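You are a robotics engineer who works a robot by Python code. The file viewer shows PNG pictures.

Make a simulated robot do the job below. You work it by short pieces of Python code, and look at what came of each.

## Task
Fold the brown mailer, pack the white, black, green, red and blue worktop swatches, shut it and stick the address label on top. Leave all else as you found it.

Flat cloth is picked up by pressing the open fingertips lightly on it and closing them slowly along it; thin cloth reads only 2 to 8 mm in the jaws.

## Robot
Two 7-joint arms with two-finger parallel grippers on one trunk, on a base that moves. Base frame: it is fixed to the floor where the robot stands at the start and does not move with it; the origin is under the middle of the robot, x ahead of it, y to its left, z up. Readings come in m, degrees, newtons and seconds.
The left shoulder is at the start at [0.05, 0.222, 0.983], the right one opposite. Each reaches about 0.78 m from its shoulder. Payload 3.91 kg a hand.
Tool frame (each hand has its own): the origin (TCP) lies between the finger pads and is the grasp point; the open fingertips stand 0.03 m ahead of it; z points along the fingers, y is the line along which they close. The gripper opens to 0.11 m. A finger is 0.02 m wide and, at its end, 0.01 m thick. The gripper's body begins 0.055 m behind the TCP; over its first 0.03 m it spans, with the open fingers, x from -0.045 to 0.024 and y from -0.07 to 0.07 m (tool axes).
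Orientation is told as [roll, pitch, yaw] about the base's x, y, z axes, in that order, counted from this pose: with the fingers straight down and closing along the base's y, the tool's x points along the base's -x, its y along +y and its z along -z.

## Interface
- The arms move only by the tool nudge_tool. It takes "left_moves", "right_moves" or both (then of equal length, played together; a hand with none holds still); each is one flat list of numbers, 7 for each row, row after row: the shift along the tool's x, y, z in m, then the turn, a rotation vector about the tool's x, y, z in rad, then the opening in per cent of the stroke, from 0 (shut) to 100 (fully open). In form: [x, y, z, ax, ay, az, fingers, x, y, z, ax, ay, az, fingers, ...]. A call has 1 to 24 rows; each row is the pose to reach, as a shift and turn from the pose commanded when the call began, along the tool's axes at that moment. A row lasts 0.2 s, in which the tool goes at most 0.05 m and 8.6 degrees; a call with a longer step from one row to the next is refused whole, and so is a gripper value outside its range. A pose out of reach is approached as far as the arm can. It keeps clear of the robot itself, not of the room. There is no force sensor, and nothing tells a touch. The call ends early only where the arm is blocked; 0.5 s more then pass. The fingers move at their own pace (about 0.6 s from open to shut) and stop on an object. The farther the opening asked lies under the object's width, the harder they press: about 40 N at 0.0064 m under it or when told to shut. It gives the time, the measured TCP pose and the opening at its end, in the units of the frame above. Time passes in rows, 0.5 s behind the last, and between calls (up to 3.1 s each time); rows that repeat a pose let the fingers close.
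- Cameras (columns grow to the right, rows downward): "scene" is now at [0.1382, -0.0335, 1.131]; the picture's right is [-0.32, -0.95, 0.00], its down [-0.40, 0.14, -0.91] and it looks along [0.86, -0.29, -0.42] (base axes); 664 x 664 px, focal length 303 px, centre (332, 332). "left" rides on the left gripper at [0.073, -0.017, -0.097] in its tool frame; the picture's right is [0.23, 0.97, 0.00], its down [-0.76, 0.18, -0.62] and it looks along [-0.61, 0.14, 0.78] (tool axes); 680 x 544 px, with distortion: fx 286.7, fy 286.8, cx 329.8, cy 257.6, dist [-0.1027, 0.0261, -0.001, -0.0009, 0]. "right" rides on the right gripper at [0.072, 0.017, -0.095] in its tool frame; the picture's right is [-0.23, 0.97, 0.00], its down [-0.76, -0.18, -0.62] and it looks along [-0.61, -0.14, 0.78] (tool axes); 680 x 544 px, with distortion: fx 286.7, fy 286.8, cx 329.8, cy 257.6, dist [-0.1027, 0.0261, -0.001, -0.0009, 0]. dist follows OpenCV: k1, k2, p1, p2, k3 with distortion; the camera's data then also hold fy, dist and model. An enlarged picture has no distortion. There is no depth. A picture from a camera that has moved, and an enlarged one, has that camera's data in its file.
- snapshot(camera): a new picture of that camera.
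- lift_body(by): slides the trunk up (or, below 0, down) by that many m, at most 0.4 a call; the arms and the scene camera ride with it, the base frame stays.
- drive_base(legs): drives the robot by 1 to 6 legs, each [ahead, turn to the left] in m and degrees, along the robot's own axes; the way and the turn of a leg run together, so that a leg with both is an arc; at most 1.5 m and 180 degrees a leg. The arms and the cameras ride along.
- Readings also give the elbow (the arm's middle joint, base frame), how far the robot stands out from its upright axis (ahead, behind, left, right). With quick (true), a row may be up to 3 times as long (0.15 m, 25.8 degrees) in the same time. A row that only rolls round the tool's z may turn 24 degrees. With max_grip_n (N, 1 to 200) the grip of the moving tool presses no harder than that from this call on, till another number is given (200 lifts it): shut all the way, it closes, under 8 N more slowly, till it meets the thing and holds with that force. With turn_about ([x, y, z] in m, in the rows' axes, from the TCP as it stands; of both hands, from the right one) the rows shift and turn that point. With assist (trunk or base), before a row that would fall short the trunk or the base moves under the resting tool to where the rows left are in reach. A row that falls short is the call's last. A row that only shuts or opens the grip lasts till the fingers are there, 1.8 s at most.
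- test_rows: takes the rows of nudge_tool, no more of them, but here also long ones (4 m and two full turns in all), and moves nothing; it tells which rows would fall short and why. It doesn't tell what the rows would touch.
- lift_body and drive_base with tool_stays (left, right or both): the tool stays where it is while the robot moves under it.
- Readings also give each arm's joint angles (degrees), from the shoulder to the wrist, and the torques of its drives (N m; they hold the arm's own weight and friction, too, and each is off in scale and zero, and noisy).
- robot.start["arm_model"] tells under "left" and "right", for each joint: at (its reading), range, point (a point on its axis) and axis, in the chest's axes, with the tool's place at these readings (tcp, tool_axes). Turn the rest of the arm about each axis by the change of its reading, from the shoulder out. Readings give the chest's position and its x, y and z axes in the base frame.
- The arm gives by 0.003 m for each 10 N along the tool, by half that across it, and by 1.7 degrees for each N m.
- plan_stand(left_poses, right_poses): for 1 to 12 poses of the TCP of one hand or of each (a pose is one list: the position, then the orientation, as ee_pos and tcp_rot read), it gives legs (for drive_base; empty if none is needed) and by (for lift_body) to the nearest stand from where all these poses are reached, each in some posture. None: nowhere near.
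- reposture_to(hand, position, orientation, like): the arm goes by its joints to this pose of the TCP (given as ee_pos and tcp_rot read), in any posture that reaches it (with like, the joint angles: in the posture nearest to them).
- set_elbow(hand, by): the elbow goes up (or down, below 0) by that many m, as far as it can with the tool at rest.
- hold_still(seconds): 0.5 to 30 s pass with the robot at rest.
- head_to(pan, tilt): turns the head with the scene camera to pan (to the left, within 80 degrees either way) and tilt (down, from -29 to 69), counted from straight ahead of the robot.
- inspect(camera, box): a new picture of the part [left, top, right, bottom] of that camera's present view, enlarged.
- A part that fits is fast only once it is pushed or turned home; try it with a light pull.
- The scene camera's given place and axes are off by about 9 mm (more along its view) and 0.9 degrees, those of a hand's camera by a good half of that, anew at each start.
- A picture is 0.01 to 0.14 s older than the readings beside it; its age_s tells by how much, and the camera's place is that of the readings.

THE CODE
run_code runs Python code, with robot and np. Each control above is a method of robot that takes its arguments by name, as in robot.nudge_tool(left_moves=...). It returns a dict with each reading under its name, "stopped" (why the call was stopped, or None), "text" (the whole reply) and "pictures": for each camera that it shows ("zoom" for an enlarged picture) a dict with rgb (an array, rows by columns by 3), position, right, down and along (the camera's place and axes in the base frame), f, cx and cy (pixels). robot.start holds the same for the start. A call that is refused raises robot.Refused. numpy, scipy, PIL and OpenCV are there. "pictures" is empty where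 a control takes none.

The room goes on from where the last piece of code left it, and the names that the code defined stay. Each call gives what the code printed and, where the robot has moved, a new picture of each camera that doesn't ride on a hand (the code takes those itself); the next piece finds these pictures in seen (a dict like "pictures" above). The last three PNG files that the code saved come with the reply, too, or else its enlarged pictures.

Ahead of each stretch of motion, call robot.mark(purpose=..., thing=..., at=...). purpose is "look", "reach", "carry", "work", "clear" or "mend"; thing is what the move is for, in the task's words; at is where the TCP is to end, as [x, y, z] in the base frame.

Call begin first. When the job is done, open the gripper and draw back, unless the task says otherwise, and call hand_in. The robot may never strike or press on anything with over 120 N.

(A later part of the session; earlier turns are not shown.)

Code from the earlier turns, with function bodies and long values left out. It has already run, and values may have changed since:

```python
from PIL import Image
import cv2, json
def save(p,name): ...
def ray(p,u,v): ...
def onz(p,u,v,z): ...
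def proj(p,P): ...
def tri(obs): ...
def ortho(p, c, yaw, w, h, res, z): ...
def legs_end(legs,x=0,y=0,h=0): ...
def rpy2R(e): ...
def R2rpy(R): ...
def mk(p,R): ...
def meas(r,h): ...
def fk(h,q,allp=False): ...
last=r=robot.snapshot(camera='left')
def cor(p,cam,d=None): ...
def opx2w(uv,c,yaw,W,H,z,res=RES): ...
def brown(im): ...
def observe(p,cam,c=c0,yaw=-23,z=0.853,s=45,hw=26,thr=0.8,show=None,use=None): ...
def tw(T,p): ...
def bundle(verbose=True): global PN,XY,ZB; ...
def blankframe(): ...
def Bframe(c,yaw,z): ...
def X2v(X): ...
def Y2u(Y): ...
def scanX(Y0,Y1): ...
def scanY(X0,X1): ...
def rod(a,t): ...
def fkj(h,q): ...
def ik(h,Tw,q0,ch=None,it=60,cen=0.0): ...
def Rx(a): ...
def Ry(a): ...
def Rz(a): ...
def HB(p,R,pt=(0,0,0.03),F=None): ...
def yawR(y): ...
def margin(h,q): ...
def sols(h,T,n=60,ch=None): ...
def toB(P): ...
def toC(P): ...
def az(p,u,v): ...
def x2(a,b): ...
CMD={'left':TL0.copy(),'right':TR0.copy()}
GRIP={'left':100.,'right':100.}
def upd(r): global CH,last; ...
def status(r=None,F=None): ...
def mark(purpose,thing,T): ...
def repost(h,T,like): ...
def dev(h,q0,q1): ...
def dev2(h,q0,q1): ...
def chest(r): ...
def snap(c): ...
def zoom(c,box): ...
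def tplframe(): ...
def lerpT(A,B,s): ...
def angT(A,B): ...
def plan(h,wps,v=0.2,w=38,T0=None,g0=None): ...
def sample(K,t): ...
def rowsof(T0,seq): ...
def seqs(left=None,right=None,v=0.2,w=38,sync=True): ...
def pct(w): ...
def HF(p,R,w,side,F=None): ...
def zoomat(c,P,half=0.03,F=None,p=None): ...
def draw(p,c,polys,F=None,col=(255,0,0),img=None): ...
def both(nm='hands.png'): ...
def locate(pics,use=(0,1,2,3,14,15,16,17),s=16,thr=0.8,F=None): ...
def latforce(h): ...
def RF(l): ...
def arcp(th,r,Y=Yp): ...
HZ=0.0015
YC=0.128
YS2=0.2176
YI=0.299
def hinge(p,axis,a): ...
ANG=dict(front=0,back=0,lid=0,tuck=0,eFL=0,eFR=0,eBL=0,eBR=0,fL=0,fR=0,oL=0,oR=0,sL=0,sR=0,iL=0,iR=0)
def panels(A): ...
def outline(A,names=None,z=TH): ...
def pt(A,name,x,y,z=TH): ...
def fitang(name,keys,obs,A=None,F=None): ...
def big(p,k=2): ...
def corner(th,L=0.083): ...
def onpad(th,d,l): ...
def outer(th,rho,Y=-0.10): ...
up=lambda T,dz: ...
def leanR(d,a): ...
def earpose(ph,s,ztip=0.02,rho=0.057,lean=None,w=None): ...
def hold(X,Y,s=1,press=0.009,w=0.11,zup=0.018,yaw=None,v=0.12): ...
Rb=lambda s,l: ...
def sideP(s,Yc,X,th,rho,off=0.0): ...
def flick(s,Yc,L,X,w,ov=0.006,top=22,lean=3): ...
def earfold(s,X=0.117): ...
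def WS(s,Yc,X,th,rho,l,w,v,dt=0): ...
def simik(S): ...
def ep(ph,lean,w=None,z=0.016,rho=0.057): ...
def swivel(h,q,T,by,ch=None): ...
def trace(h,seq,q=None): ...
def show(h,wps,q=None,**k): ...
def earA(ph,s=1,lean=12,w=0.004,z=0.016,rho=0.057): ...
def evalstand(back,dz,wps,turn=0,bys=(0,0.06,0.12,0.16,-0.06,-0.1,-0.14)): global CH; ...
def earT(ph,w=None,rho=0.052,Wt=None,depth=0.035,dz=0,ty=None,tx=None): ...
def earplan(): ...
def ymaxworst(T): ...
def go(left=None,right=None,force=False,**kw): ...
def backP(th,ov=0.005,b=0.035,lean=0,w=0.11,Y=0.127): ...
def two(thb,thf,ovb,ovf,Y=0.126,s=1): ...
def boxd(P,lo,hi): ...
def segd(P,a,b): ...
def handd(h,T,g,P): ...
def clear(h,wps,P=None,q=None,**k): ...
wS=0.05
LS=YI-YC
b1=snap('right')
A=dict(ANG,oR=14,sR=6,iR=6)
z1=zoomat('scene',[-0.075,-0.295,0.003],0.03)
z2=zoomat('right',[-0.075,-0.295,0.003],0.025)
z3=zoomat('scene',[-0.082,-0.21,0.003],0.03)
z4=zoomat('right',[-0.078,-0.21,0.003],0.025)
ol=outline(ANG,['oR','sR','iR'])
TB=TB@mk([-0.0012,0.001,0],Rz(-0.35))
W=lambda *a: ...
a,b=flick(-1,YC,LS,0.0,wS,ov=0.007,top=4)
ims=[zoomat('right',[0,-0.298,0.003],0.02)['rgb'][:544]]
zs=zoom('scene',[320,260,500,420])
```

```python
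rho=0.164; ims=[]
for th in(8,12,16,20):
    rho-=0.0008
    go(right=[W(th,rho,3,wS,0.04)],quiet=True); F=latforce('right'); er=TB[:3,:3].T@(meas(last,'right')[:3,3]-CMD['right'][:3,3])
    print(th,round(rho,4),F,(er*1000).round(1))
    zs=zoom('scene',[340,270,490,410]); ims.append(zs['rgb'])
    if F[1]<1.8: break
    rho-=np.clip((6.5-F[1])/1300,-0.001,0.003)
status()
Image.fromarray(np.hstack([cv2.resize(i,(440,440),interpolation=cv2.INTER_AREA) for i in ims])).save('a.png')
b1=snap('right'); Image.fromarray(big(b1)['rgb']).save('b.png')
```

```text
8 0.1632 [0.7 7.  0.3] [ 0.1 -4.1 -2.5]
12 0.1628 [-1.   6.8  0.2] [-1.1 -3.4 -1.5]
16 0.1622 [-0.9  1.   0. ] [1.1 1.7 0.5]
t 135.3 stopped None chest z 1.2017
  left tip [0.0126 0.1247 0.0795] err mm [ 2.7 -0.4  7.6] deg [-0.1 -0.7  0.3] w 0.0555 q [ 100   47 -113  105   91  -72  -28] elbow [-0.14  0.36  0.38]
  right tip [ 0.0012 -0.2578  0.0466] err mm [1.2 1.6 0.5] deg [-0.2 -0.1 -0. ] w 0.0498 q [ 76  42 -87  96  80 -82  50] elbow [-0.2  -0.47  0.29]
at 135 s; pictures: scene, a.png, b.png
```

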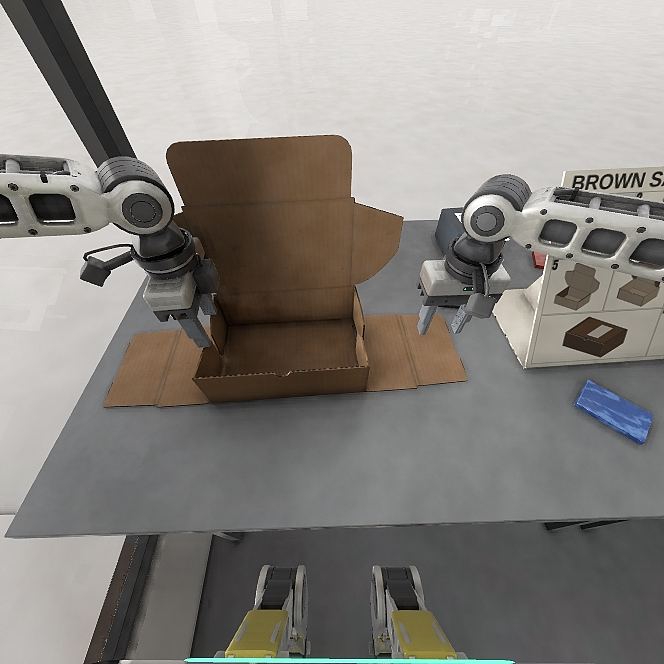

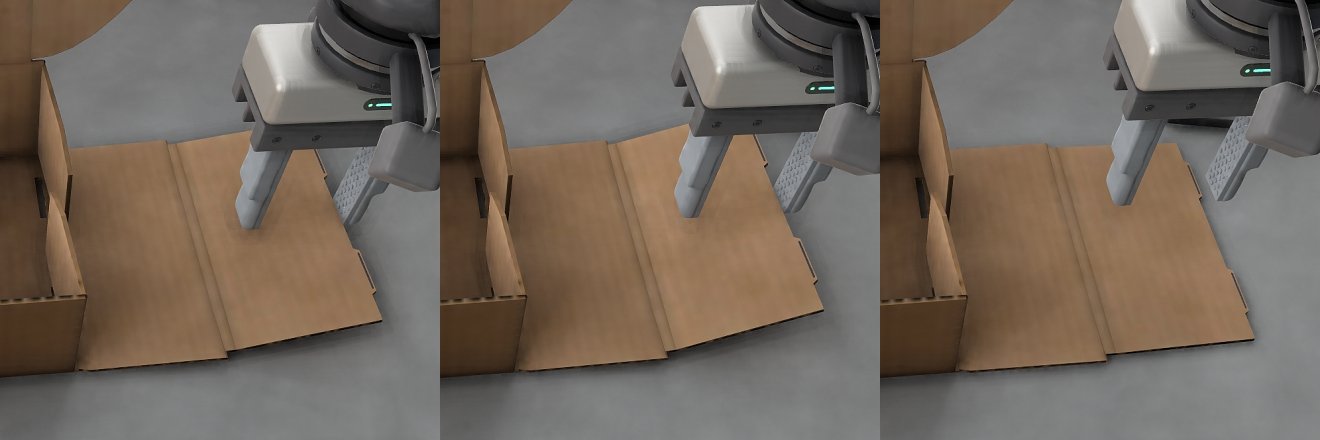

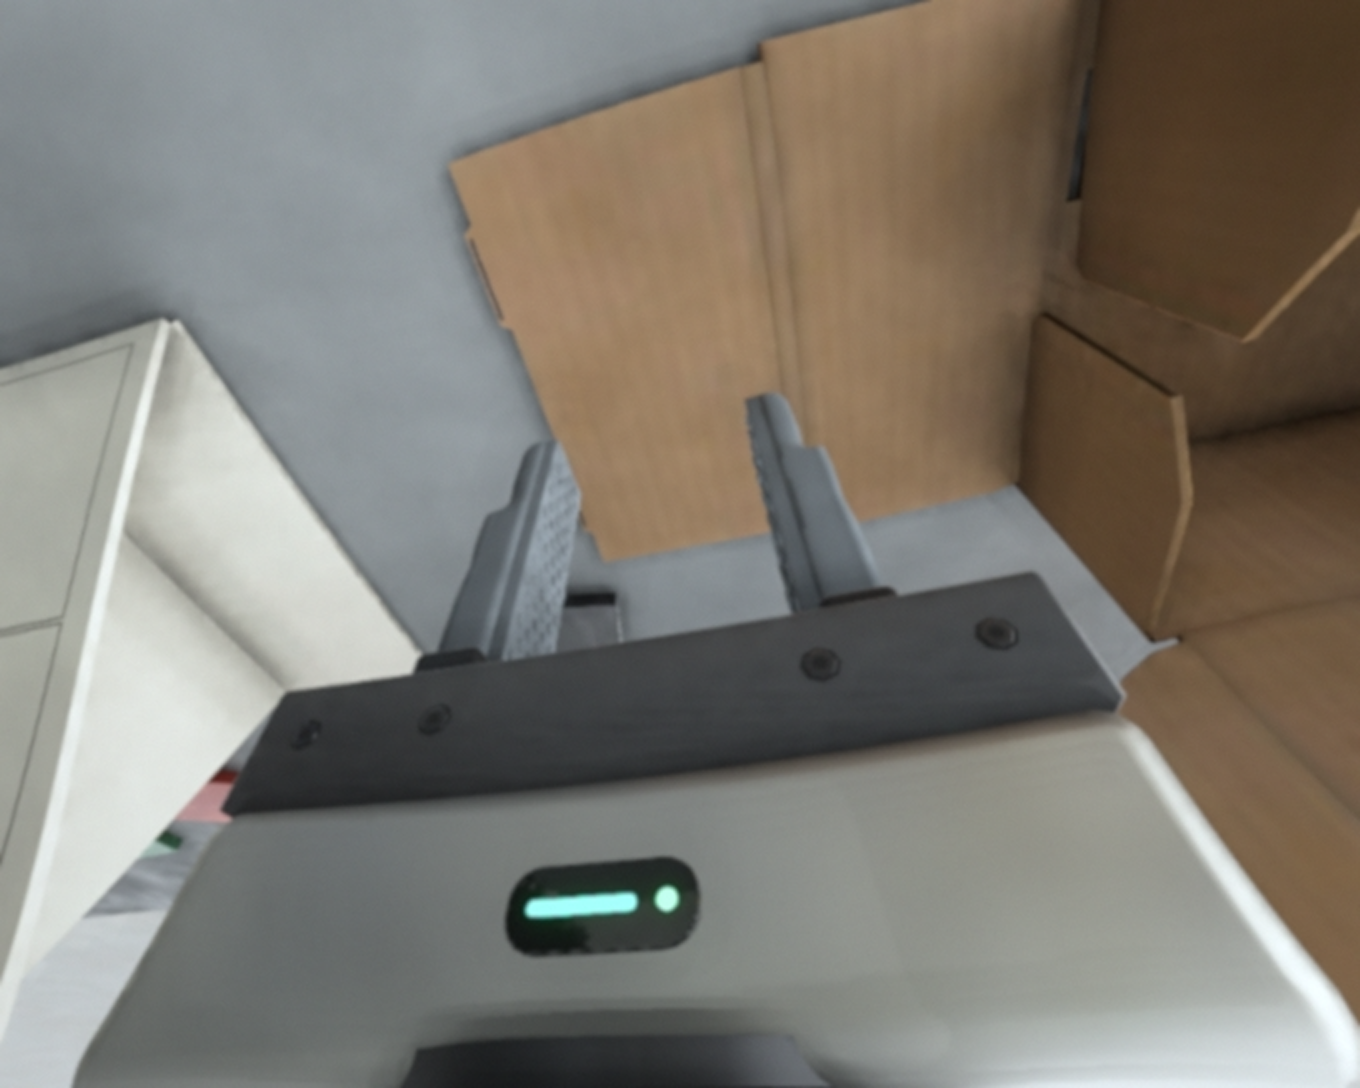

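```python
zs=zoom('scene',[95,160,495,560]); b1=snap('right')
G=locate([(zs,'scene'),(b1,'right')],use=(5,6,7,8,21,22,23),s=14,thr=0.8); TB=G
YS=0.2143; LI=YI-YS
Wi=lambda *a:WS(-1,YS,0.0,*a)
a,b=flick(-1,YS,LI,0.0,wS,ov=0.0075,top=4)
Lh=up(CMD['left'],-0.003)
mark('mend','brown mailer (right side wall)',b[1][0])
r_=LI-0.0075
go([(Lh,None,0.01)],[(HF([0,-0.305,0.03],Rb(-1,3),wS,-1),None,0.12)]+a+b[:2]+[Wi(t,r_,3,wS,0.035) for t in(3,9,16,23,30)],sync=False); F=latforce('right'); print(F)
ims=[zoom('scene',[340,270,490,410])['rgb']]
if F[1]>3:
    mark('work','brown mailer (right side wall)',Wi(50,r_,3,wS,0.03)[0])
    go(right=[Wi(t,r_,3,wS,0.04) for t in(37,44,51)]); print(latforce('right'))
    ims.append(zoom('scene',[340,270,490,410])['rgb'])
Image.fromarray(np.hstack(ims)).save('a.png')
a1=snap('left'); Image.fromarray(np.hstack([a1['rgb'],snap('right')['rgb']])).save('b.png')
```

```text
scene 5 [3.4 1.2]; scene 7 [-1.8  0.8]; right 7 [-2.7  2.3]; right 8 [-1.8  3.6]; 
shift mm [0.7 2.3] turn -0.55
t 138.0 stopped None chest z 1.2025
  left tip [0.0109 0.1226 0.0793] err mm [ 2.9 -0.2 10.4] deg [-0.1 -0.9  0.5] w 0.0551 q [ 100   47 -113  105   91  -72  -28] elbow [-0.15  0.36  0.38]
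  right tip [-0.0007 -0.2637  0.0404] err mm [-0.7 -6.7  0.3] deg [-1.2  0.3 -0.3] w 0.051 q [ 76  41 -88  96  80 -83  51] elbow [-0.19 -0.48  0.3 ]
[-0.2 10.7  0.3]
t 139.2 stopped None chest z 1.2026
  left tip [0.0109 0.1225 0.0792] err mm [ 2.8 -0.3 10.3] deg [-0.1 -1.   0.5] w 0.0551 q [ 100   47 -113  105   91  -72  -28] elbow [-0.15  0.35  0.38]
  right tip [ 0.0002 -0.2439  0.0655] err mm [ 0.2 -4.9  3.6] deg [-1.5  0.4 -0.4] w 0.051 q [ 78  39 -87  96  81 -86  54] elbow [-0.18 -0.47  0.3 ]
[ 3.5 11.6  0.3]
at 139 s; pictures: scene, a.png, b.png
```

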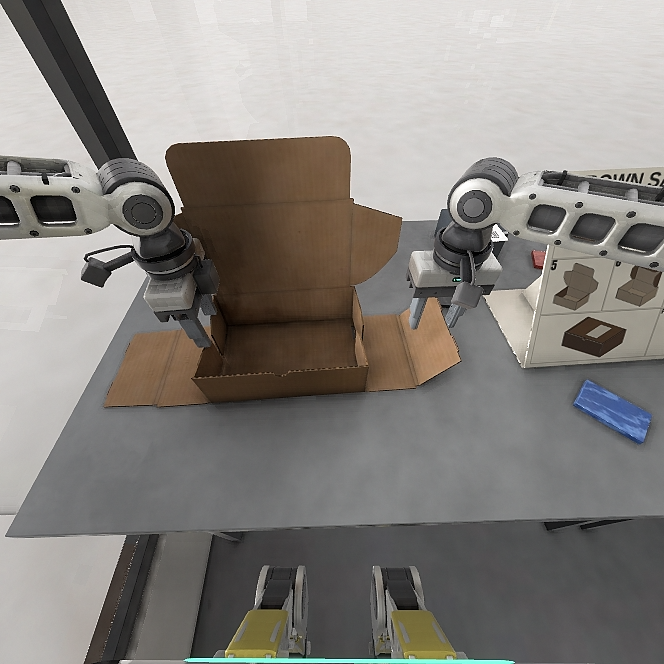

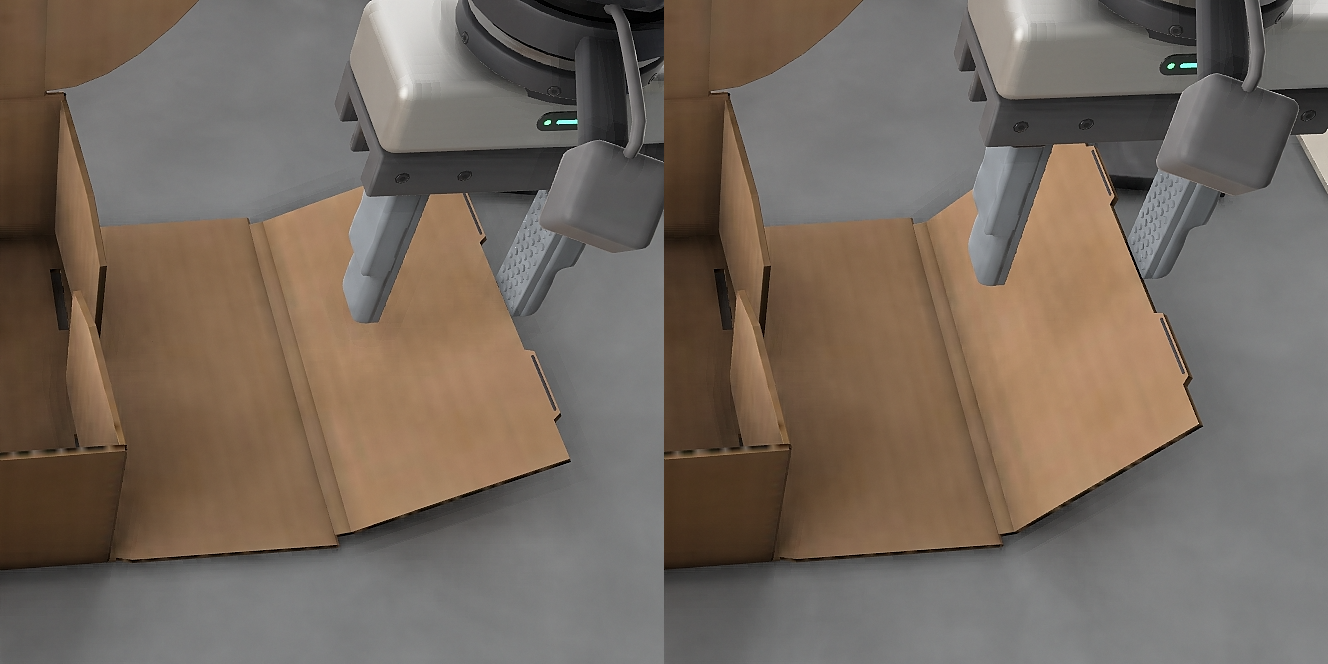

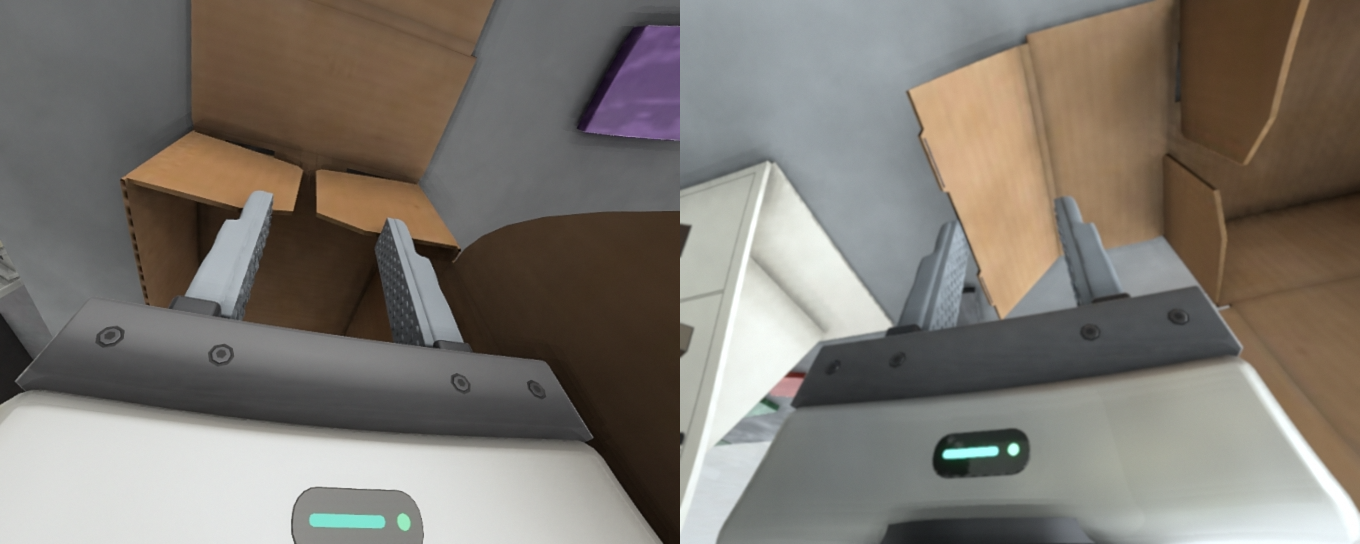

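```python
wps=[Wi(57,LI-0.0065,3,wS,0.04),Wi(64,LI-0.006,3,wS,0.04),Wi(58,LI+0.004,3,wS,0.05),Wi(40,LI+0.012,6,wS,0.12),Wi(20,LI+0.011,10,wS,0.12)]
clear('right',wps)
mark('work','brown mailer (right side wall)',wps[-1][0])
go(right=wps); print(latforce('right'))
zs=zoom('scene',[330,270,490,410]); b1=snap('right')
ol=sum([outline(dict(ANG,iR=a),['iR','oR']) for a in(0,15,30)],[])
Image.fromarray(draw(big(zs),'scene',ol)).save('a.png'); Image.fromarray(draw(big(b1),'right',ol)).save('b.png')
```

```text
right {'fing': 0.069, 'body': 0.029, 'cam': 0.107, 'wrist': 0.057, 'fore': 0.064, 'upper': 0.196}
t 141.1 stopped None chest z 1.2028
  left tip [0.011  0.1224 0.0792] err mm [ 2.9 -0.5 10.3] deg [-0.2 -0.9  0.4] w 0.055 q [ 100   47 -113  105   91  -72  -28] elbow [-0.15  0.35  0.38]
  right tip [-0.0011 -0.2785  0.0378] err mm [-1.1  1.6  0.6] deg [-0.2 -0.1 -0.1] w 0.0498 q [ 72  48 -84  96  84 -77  43] elbow [-0.22 -0.5   0.29]
[-0.2  1.   0.2]
at 141 s; pictures: scene, a.png, b.png
```

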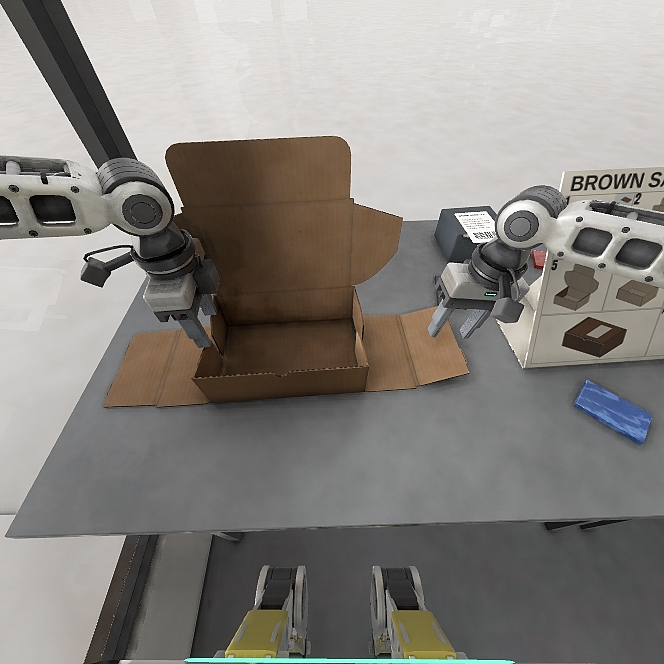

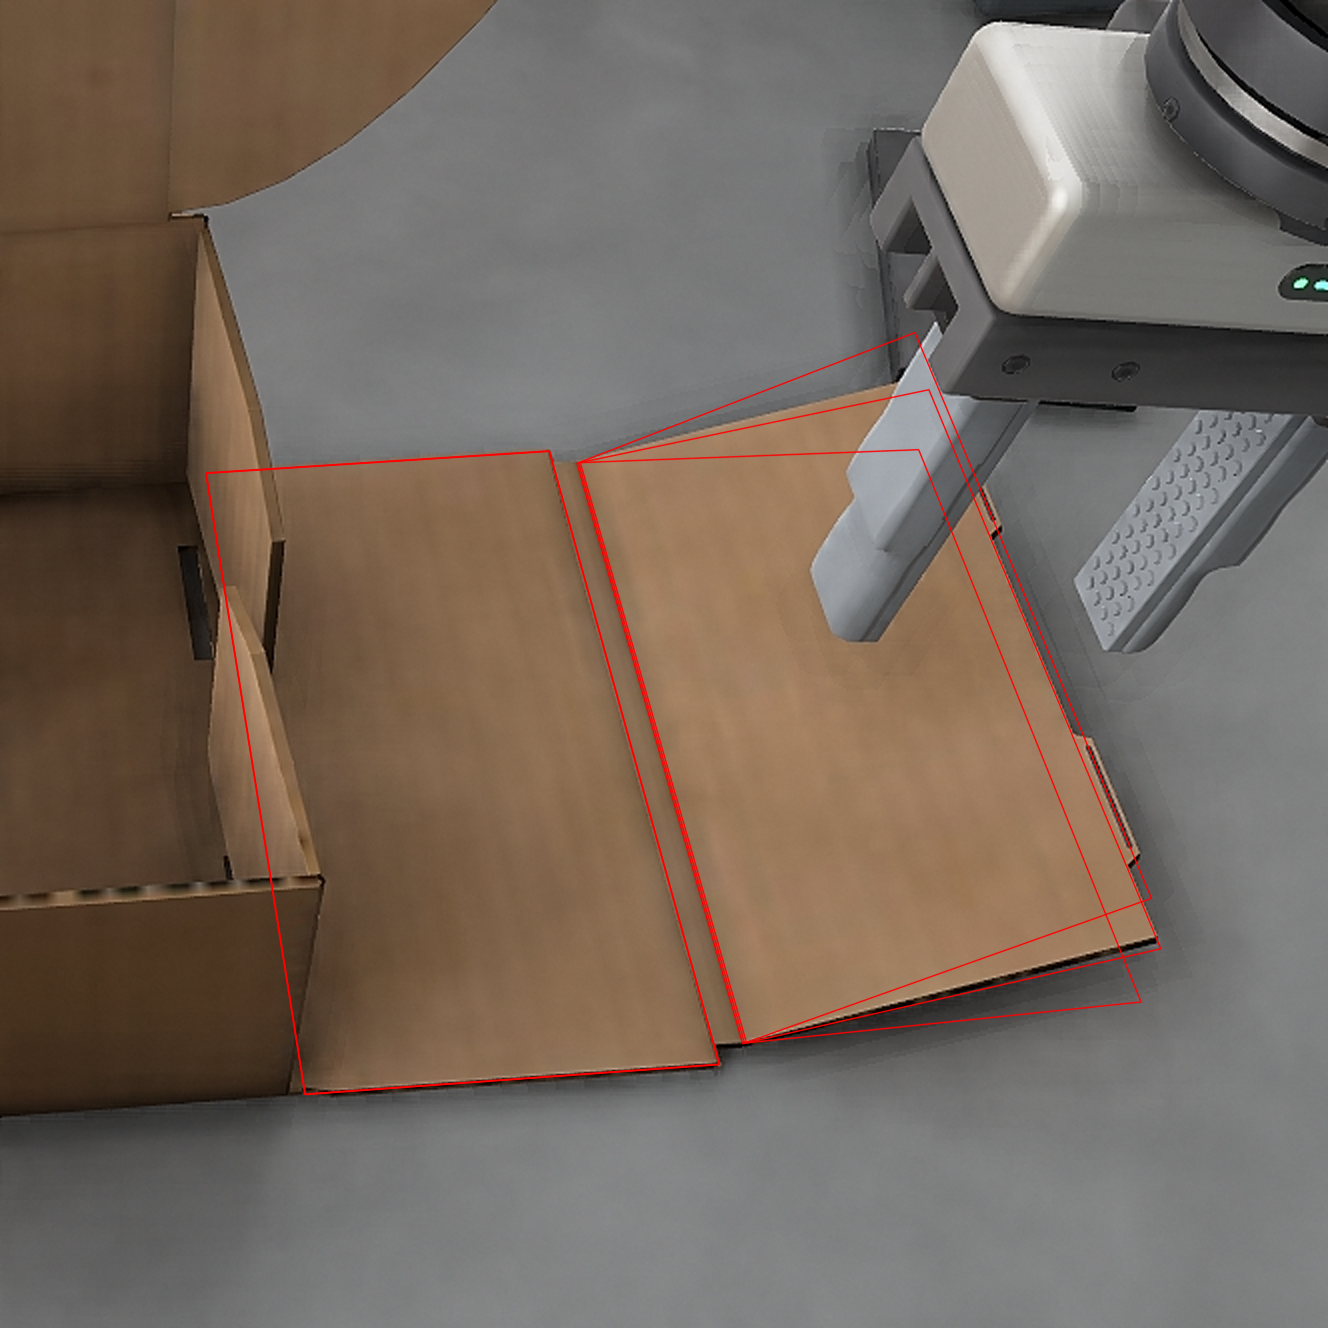

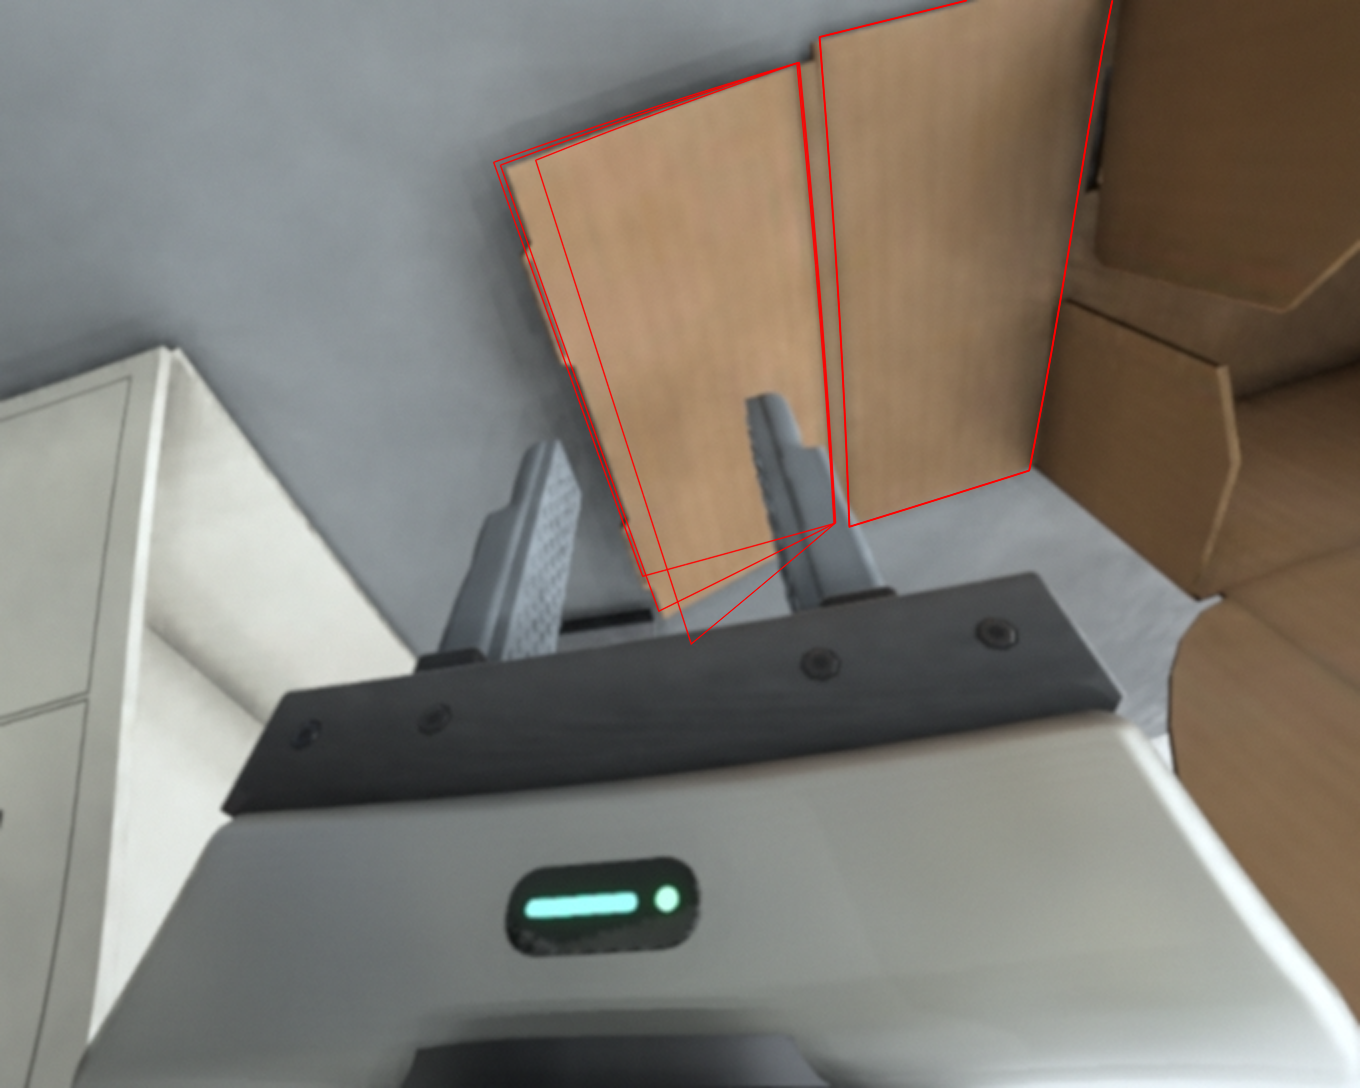

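```python
ANG['iR']=17
TB=TB@mk([0,0.0008,0],np.eye(3))
W2=lambda *a:WS(-1,YS2,0.0,*a)
wps=[W2(6,0.09,12,wS,0.08),W2(9,0.076,14,wS,0.06),W2(21,0.072,15,wS,0.06),W2(35,0.067,15,wS,0.07),W2(52,0.060,14,0.045,0.08),W2(67,0.056,13,0.03,0.08),W2(78,0.055,12,0.012,0.06)]
Tg=W2(78,0.055,12,0.003,0.05)[0]; wps+=[(Tg,0,0.03),(Tg,0,0.03,0.3)]
clear('right',wps)
mark('reach','brown mailer (right side wall)',Tg)
go(right=wps,max_grip_n=20); print(latforce('right'))
zs=zoom('scene',[330,260,490,410]); b1=snap('right')
ol=outline(dict(ANG,iR=78),['iR','oR','sR'])
Image.fromarray(np.hstack([draw(zs,'scene',ol)[60:604],draw(b1,'right',ol)])).save('a.png')
```

```text
right {'fing': 0.066, 'body': 0.022, 'cam': 0.096, 'wrist': 0.048, 'fore': 0.052, 'upper': 0.2}
t 143.6 stopped None chest z 1.2043
  left tip [0.011  0.1215 0.0792] err mm [ 3.  -0.6 10.3] deg [-0.2 -0.9  0.4] w 0.055 q [ 100   47 -113  105   91  -72  -28] elbow [-0.15  0.35  0.38]
  right tip [-0.0015 -0.2295  0.0566] err mm [-1.5 -0.4  1.3] deg [-0.1 -0.1 -0.1] w 0.0197 q [ 74  42 -83  97  85 -78  49] elbow [-0.2  -0.48  0.29]
[-1.4  2.1  0.4]
at 144 s; pictures: scene, a.png
```

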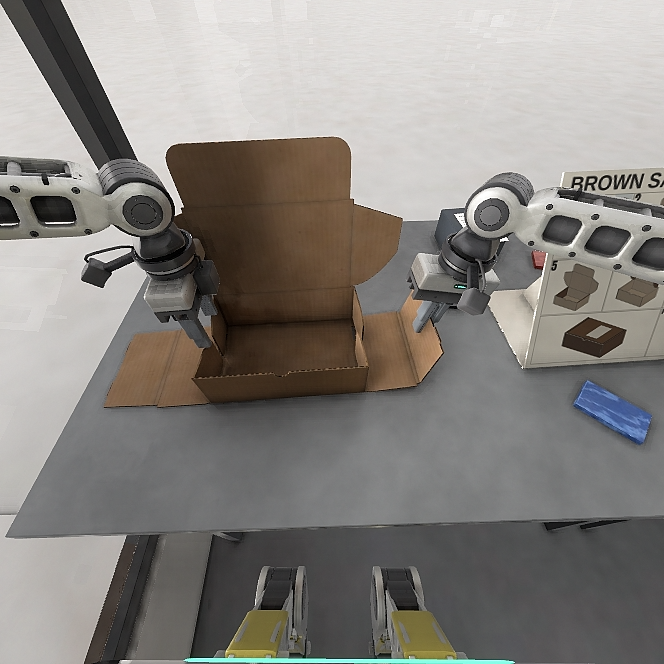

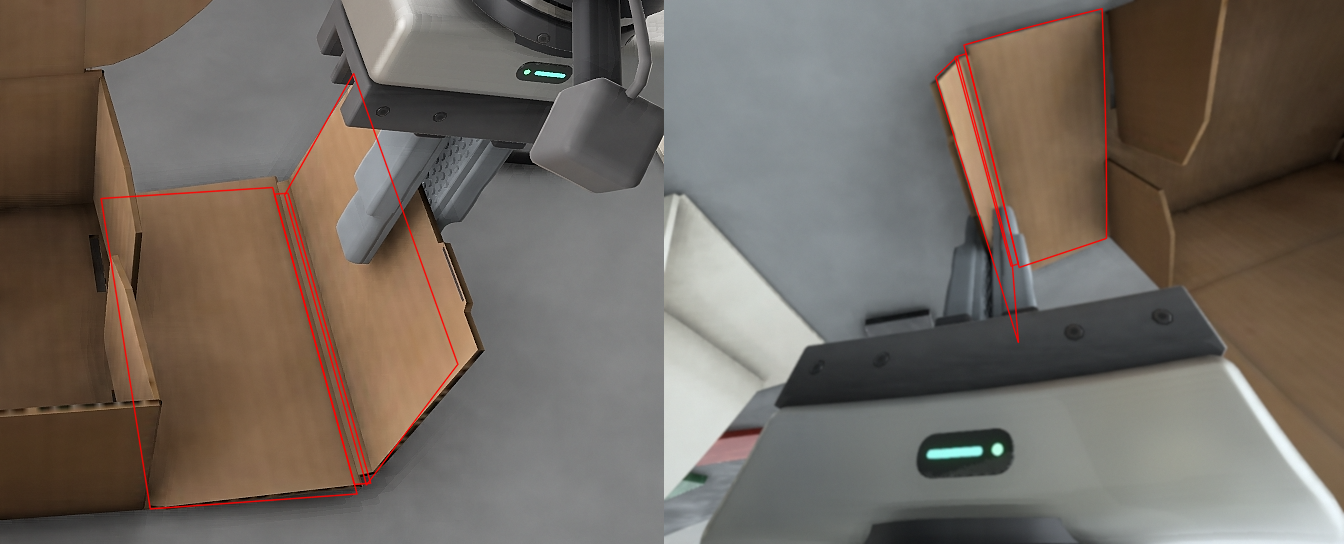

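```python
def grip(h,g,**kw):
    r=robot.nudge_tool(**{h+'_moves':[0,0,0,0,0,0,float(g)]},**kw); GRIP[h]=g; upd(r); print('grip',h,r[h+'_grip_width'],r['stopped'],r['time_s']); return r
r=grip('right',0)
def plate(s,tho,thi,rho=0.055,w=0.003,g=0,ov=0.0,X=0.0):
    "hand holding the inner wall (absolute angle thi) with the outer wall at tho"
    a=np.radians(tho); b=np.radians(thi); R2=YS2-YC-ov
    y=YC+R2*np.cos(a)+rho*np.cos(b)+0.0015*np.sin(b); z=HZ+R2*np.sin(a)+rho*np.sin(b)-0.0015*np.cos(b)
    return HF([X,s*y,z],Rb(s,90-thi),w,s),g
zs=zoom('scene',[330,260,490,410]); print(latforce('right'))
if r['right_grip_width']<0.005:
    wps=[(*plate(-1,o,i,ov=v),0.05) for o,i,v in((8,80,0.0005),(18,84,0.002),(30,88,0.002),(45,92,0.001))]
    mark('work','brown mailer (right side wall)',wps[-1][0])
    go(right=wps); print(latforce('right'))
zs2=zoom('scene',[310,240,470,410]); b1=snap('right')
ol=outline(dict(ANG,oR=45,iR=47),['iR','oR','sR','base','eBR'])
Image.fromarray(np.hstack([draw(zs2,'scene',ol)[60:604],draw(b1,'right',ol)])).save('a.png')
```

```text
grip right 0.0023 None 145.1
[-2.4 -2.2 -0.5]
t 147.4 stopped None chest z 1.2046
  left tip [0.0111 0.1226 0.0794] err mm [ 3.1  0.6 10.5] deg [-0.1 -1.   0.5] w 0.0551 q [ 100   47 -113  105   91  -72  -28] elbow [-0.15  0.36  0.38]
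  right tip [-0.0011 -0.189   0.1198] err mm [-1.1 -0.3  0.7] deg [-0.1 -0.1 -0.3] w 0.0025 q [ 85  29 -86  96  85 -94  62] elbow [-0.15 -0.42  0.33]
[-1.3  0.4 -0. ]
at 147 s; pictures: scene, a.png
```

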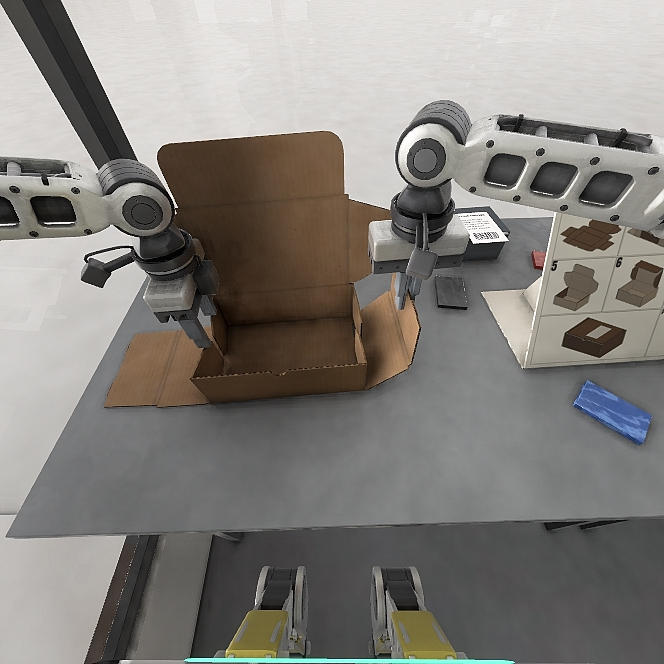

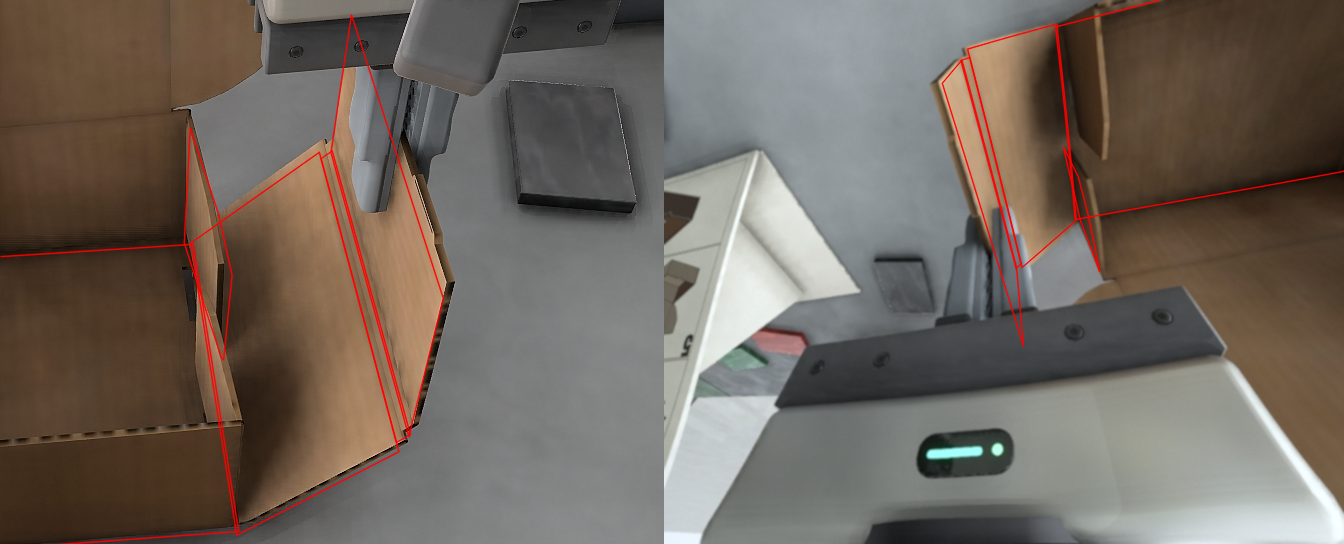

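```python
wps=[(*plate(-1,o,i,rho=r_,ov=0.001),0.05) for o,i,r_ in((55,94,0.049),(68,97,0.048),(80,101,0.048),(89.5,105,0.048))]
mark('work','brown mailer (right side wall)',wps[-1][0])
go(right=wps); print(latforce('right'))
zs2=zoom('scene',[270,220,450,410]); b1=snap('right'); a1=snap('left')
ol=outline(dict(ANG,oR=89.5,iR=15,eBR=90),['iR','oR','sR','base','eBR','front','back'])
Image.fromarray(draw(big(zs2),'scene',ol)).save('a.png'); Image.fromarray(np.hstack([draw(a1,'left',outline(ANG,['base','eBL','eFL'])),draw(b1,'right',ol)])).save('b.png')
```

```text
t 149.6 stopped None chest z 1.203
  left tip [0.0108 0.1223 0.08  ] err mm [ 2.8  0.3 11.1] deg [-0.3 -0.9  0.1] w 0.0551 q [ 100   47 -113  105   91  -72  -28] elbow [-0.15  0.35  0.38]
  right tip [-0.0012 -0.1155  0.136 ] err mm [-1.2  0.8 -0.4] deg [-0.2  0.1 -0.1] w 0.0026 q [  90    8  -91   82   85 -103   70] elbow [-0.12 -0.32  0.36]
[ 0.2  0.2 -0. ]
at 150 s; pictures: scene, a.png, b.png
```

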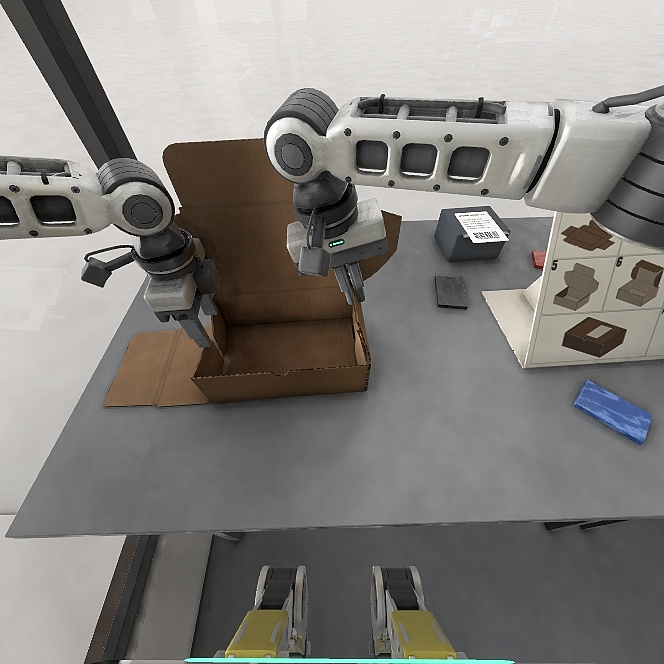

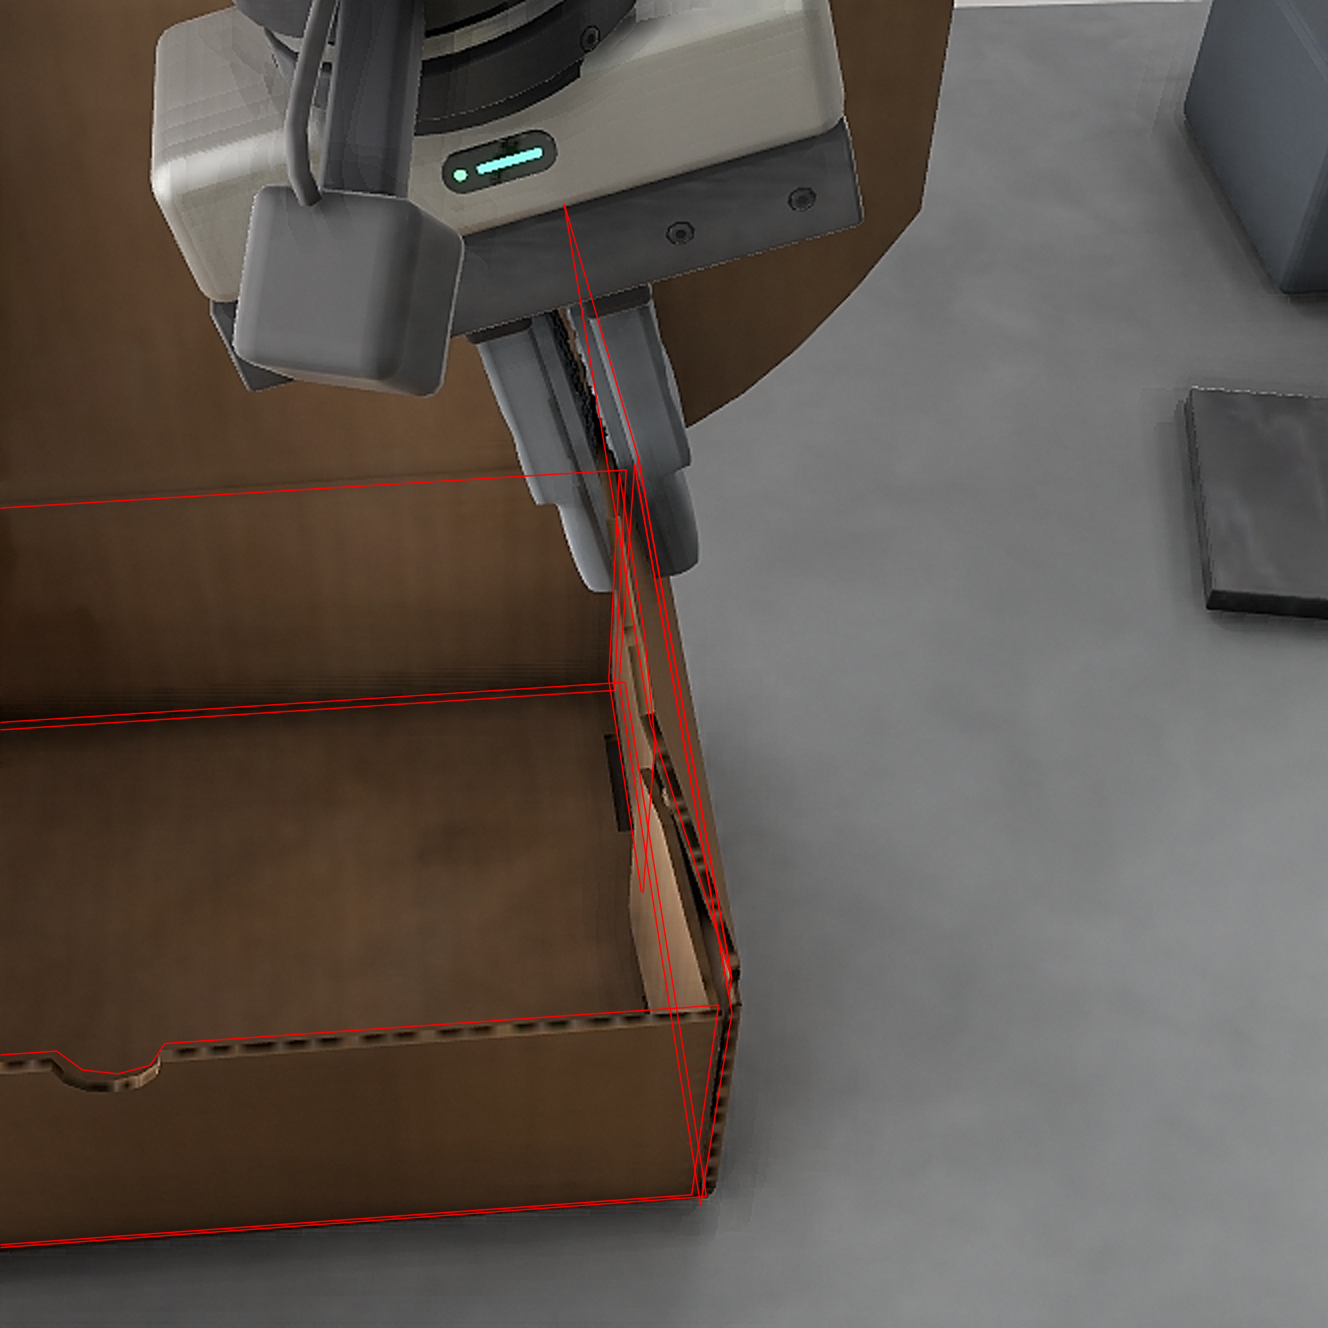

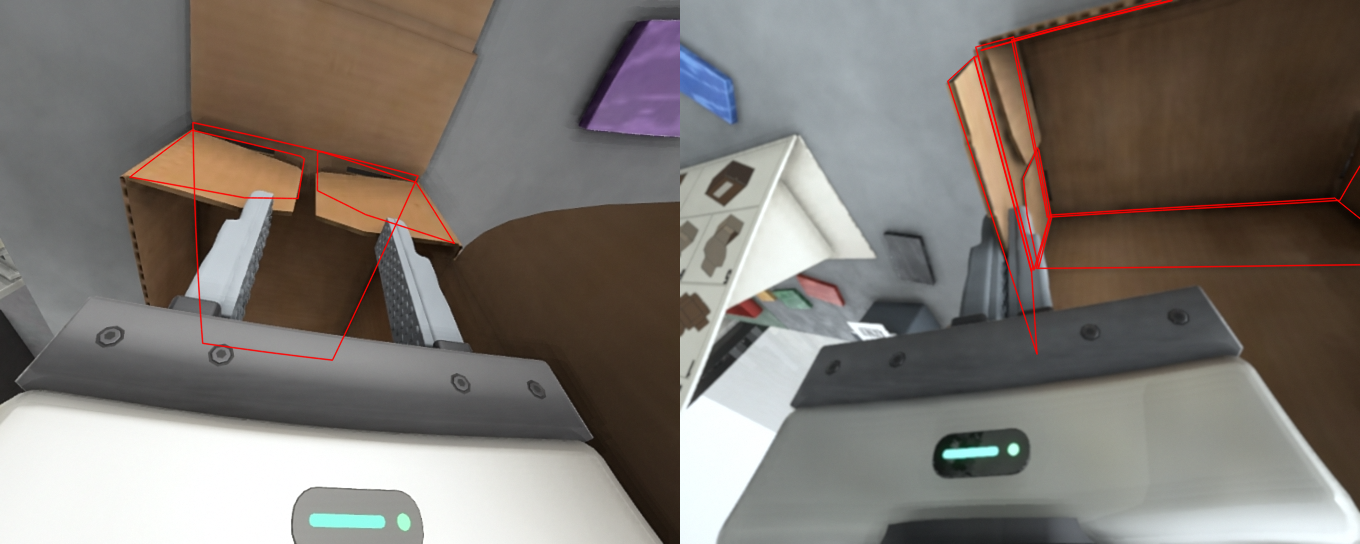

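```python
SW1=zoom('right',[20,240,220,400]); save(SW1,'c.png')
def over(s,al,rho,lean,w,X=0.0,hz=0.0911):
    a=np.radians(al); y=rho*np.sin(a)-0.0015*np.cos(a); z=hz+rho*np.cos(a)+0.0015*np.sin(a)
    return HF([X,s*(YC-y),z],Rb(s,lean),w,s),pct(w)
wps=[(*over(-1,16,0.048,-12,0.02),0.06,0.25),(*over(-1,26,0.049,-4,0.04),0.06),(*over(-1,45,0.051,4,0.042),0.07),(*over(-1,65,0.053,10,0.04),0.07),(*over(-1,84,0.054,12,0.038),0.07),(*over(-1,84,0.054,12,0.002),0.07,0.4)]
mark('work','brown mailer (right inner wall)',wps[-1][0])
go(right=wps,max_grip_n=200); print(latforce('right'))
zs2=zoom('scene',[270,240,430,410]); b1=snap('right')
ol=outline(dict(ANG,oR=90,iR=84,eBR=90),['iR','oR','sR','base','front','back'],z=0)
Image.fromarray(draw(big(zs2),'scene',ol)).save('a.png'); Image.fromarray(draw(big(b1),'right',ol)).save('b.png')
```

```text
t 151.9 stopped None chest z 1.2032
  left tip [0.0108 0.1219 0.08  ] err mm [ 2.7 -0.1 11.1] deg [-0.4 -0.8  0.1] w 0.0548 q [ 100   47 -113  105   91  -72  -28] elbow [-0.15  0.35  0.38]
  right tip [-0.0007 -0.0736  0.0986] err mm [-0.7 -0.1  0.1] deg [-0.3 -0.2  0. ] w 0.0 q [ 79  18 -84  90  84 -82  66] elbow [-0.13 -0.37  0.3 ]
[-1.5  0.1  0. ]
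at 152 s; pictures: scene, c.png, a.png, b.png
```

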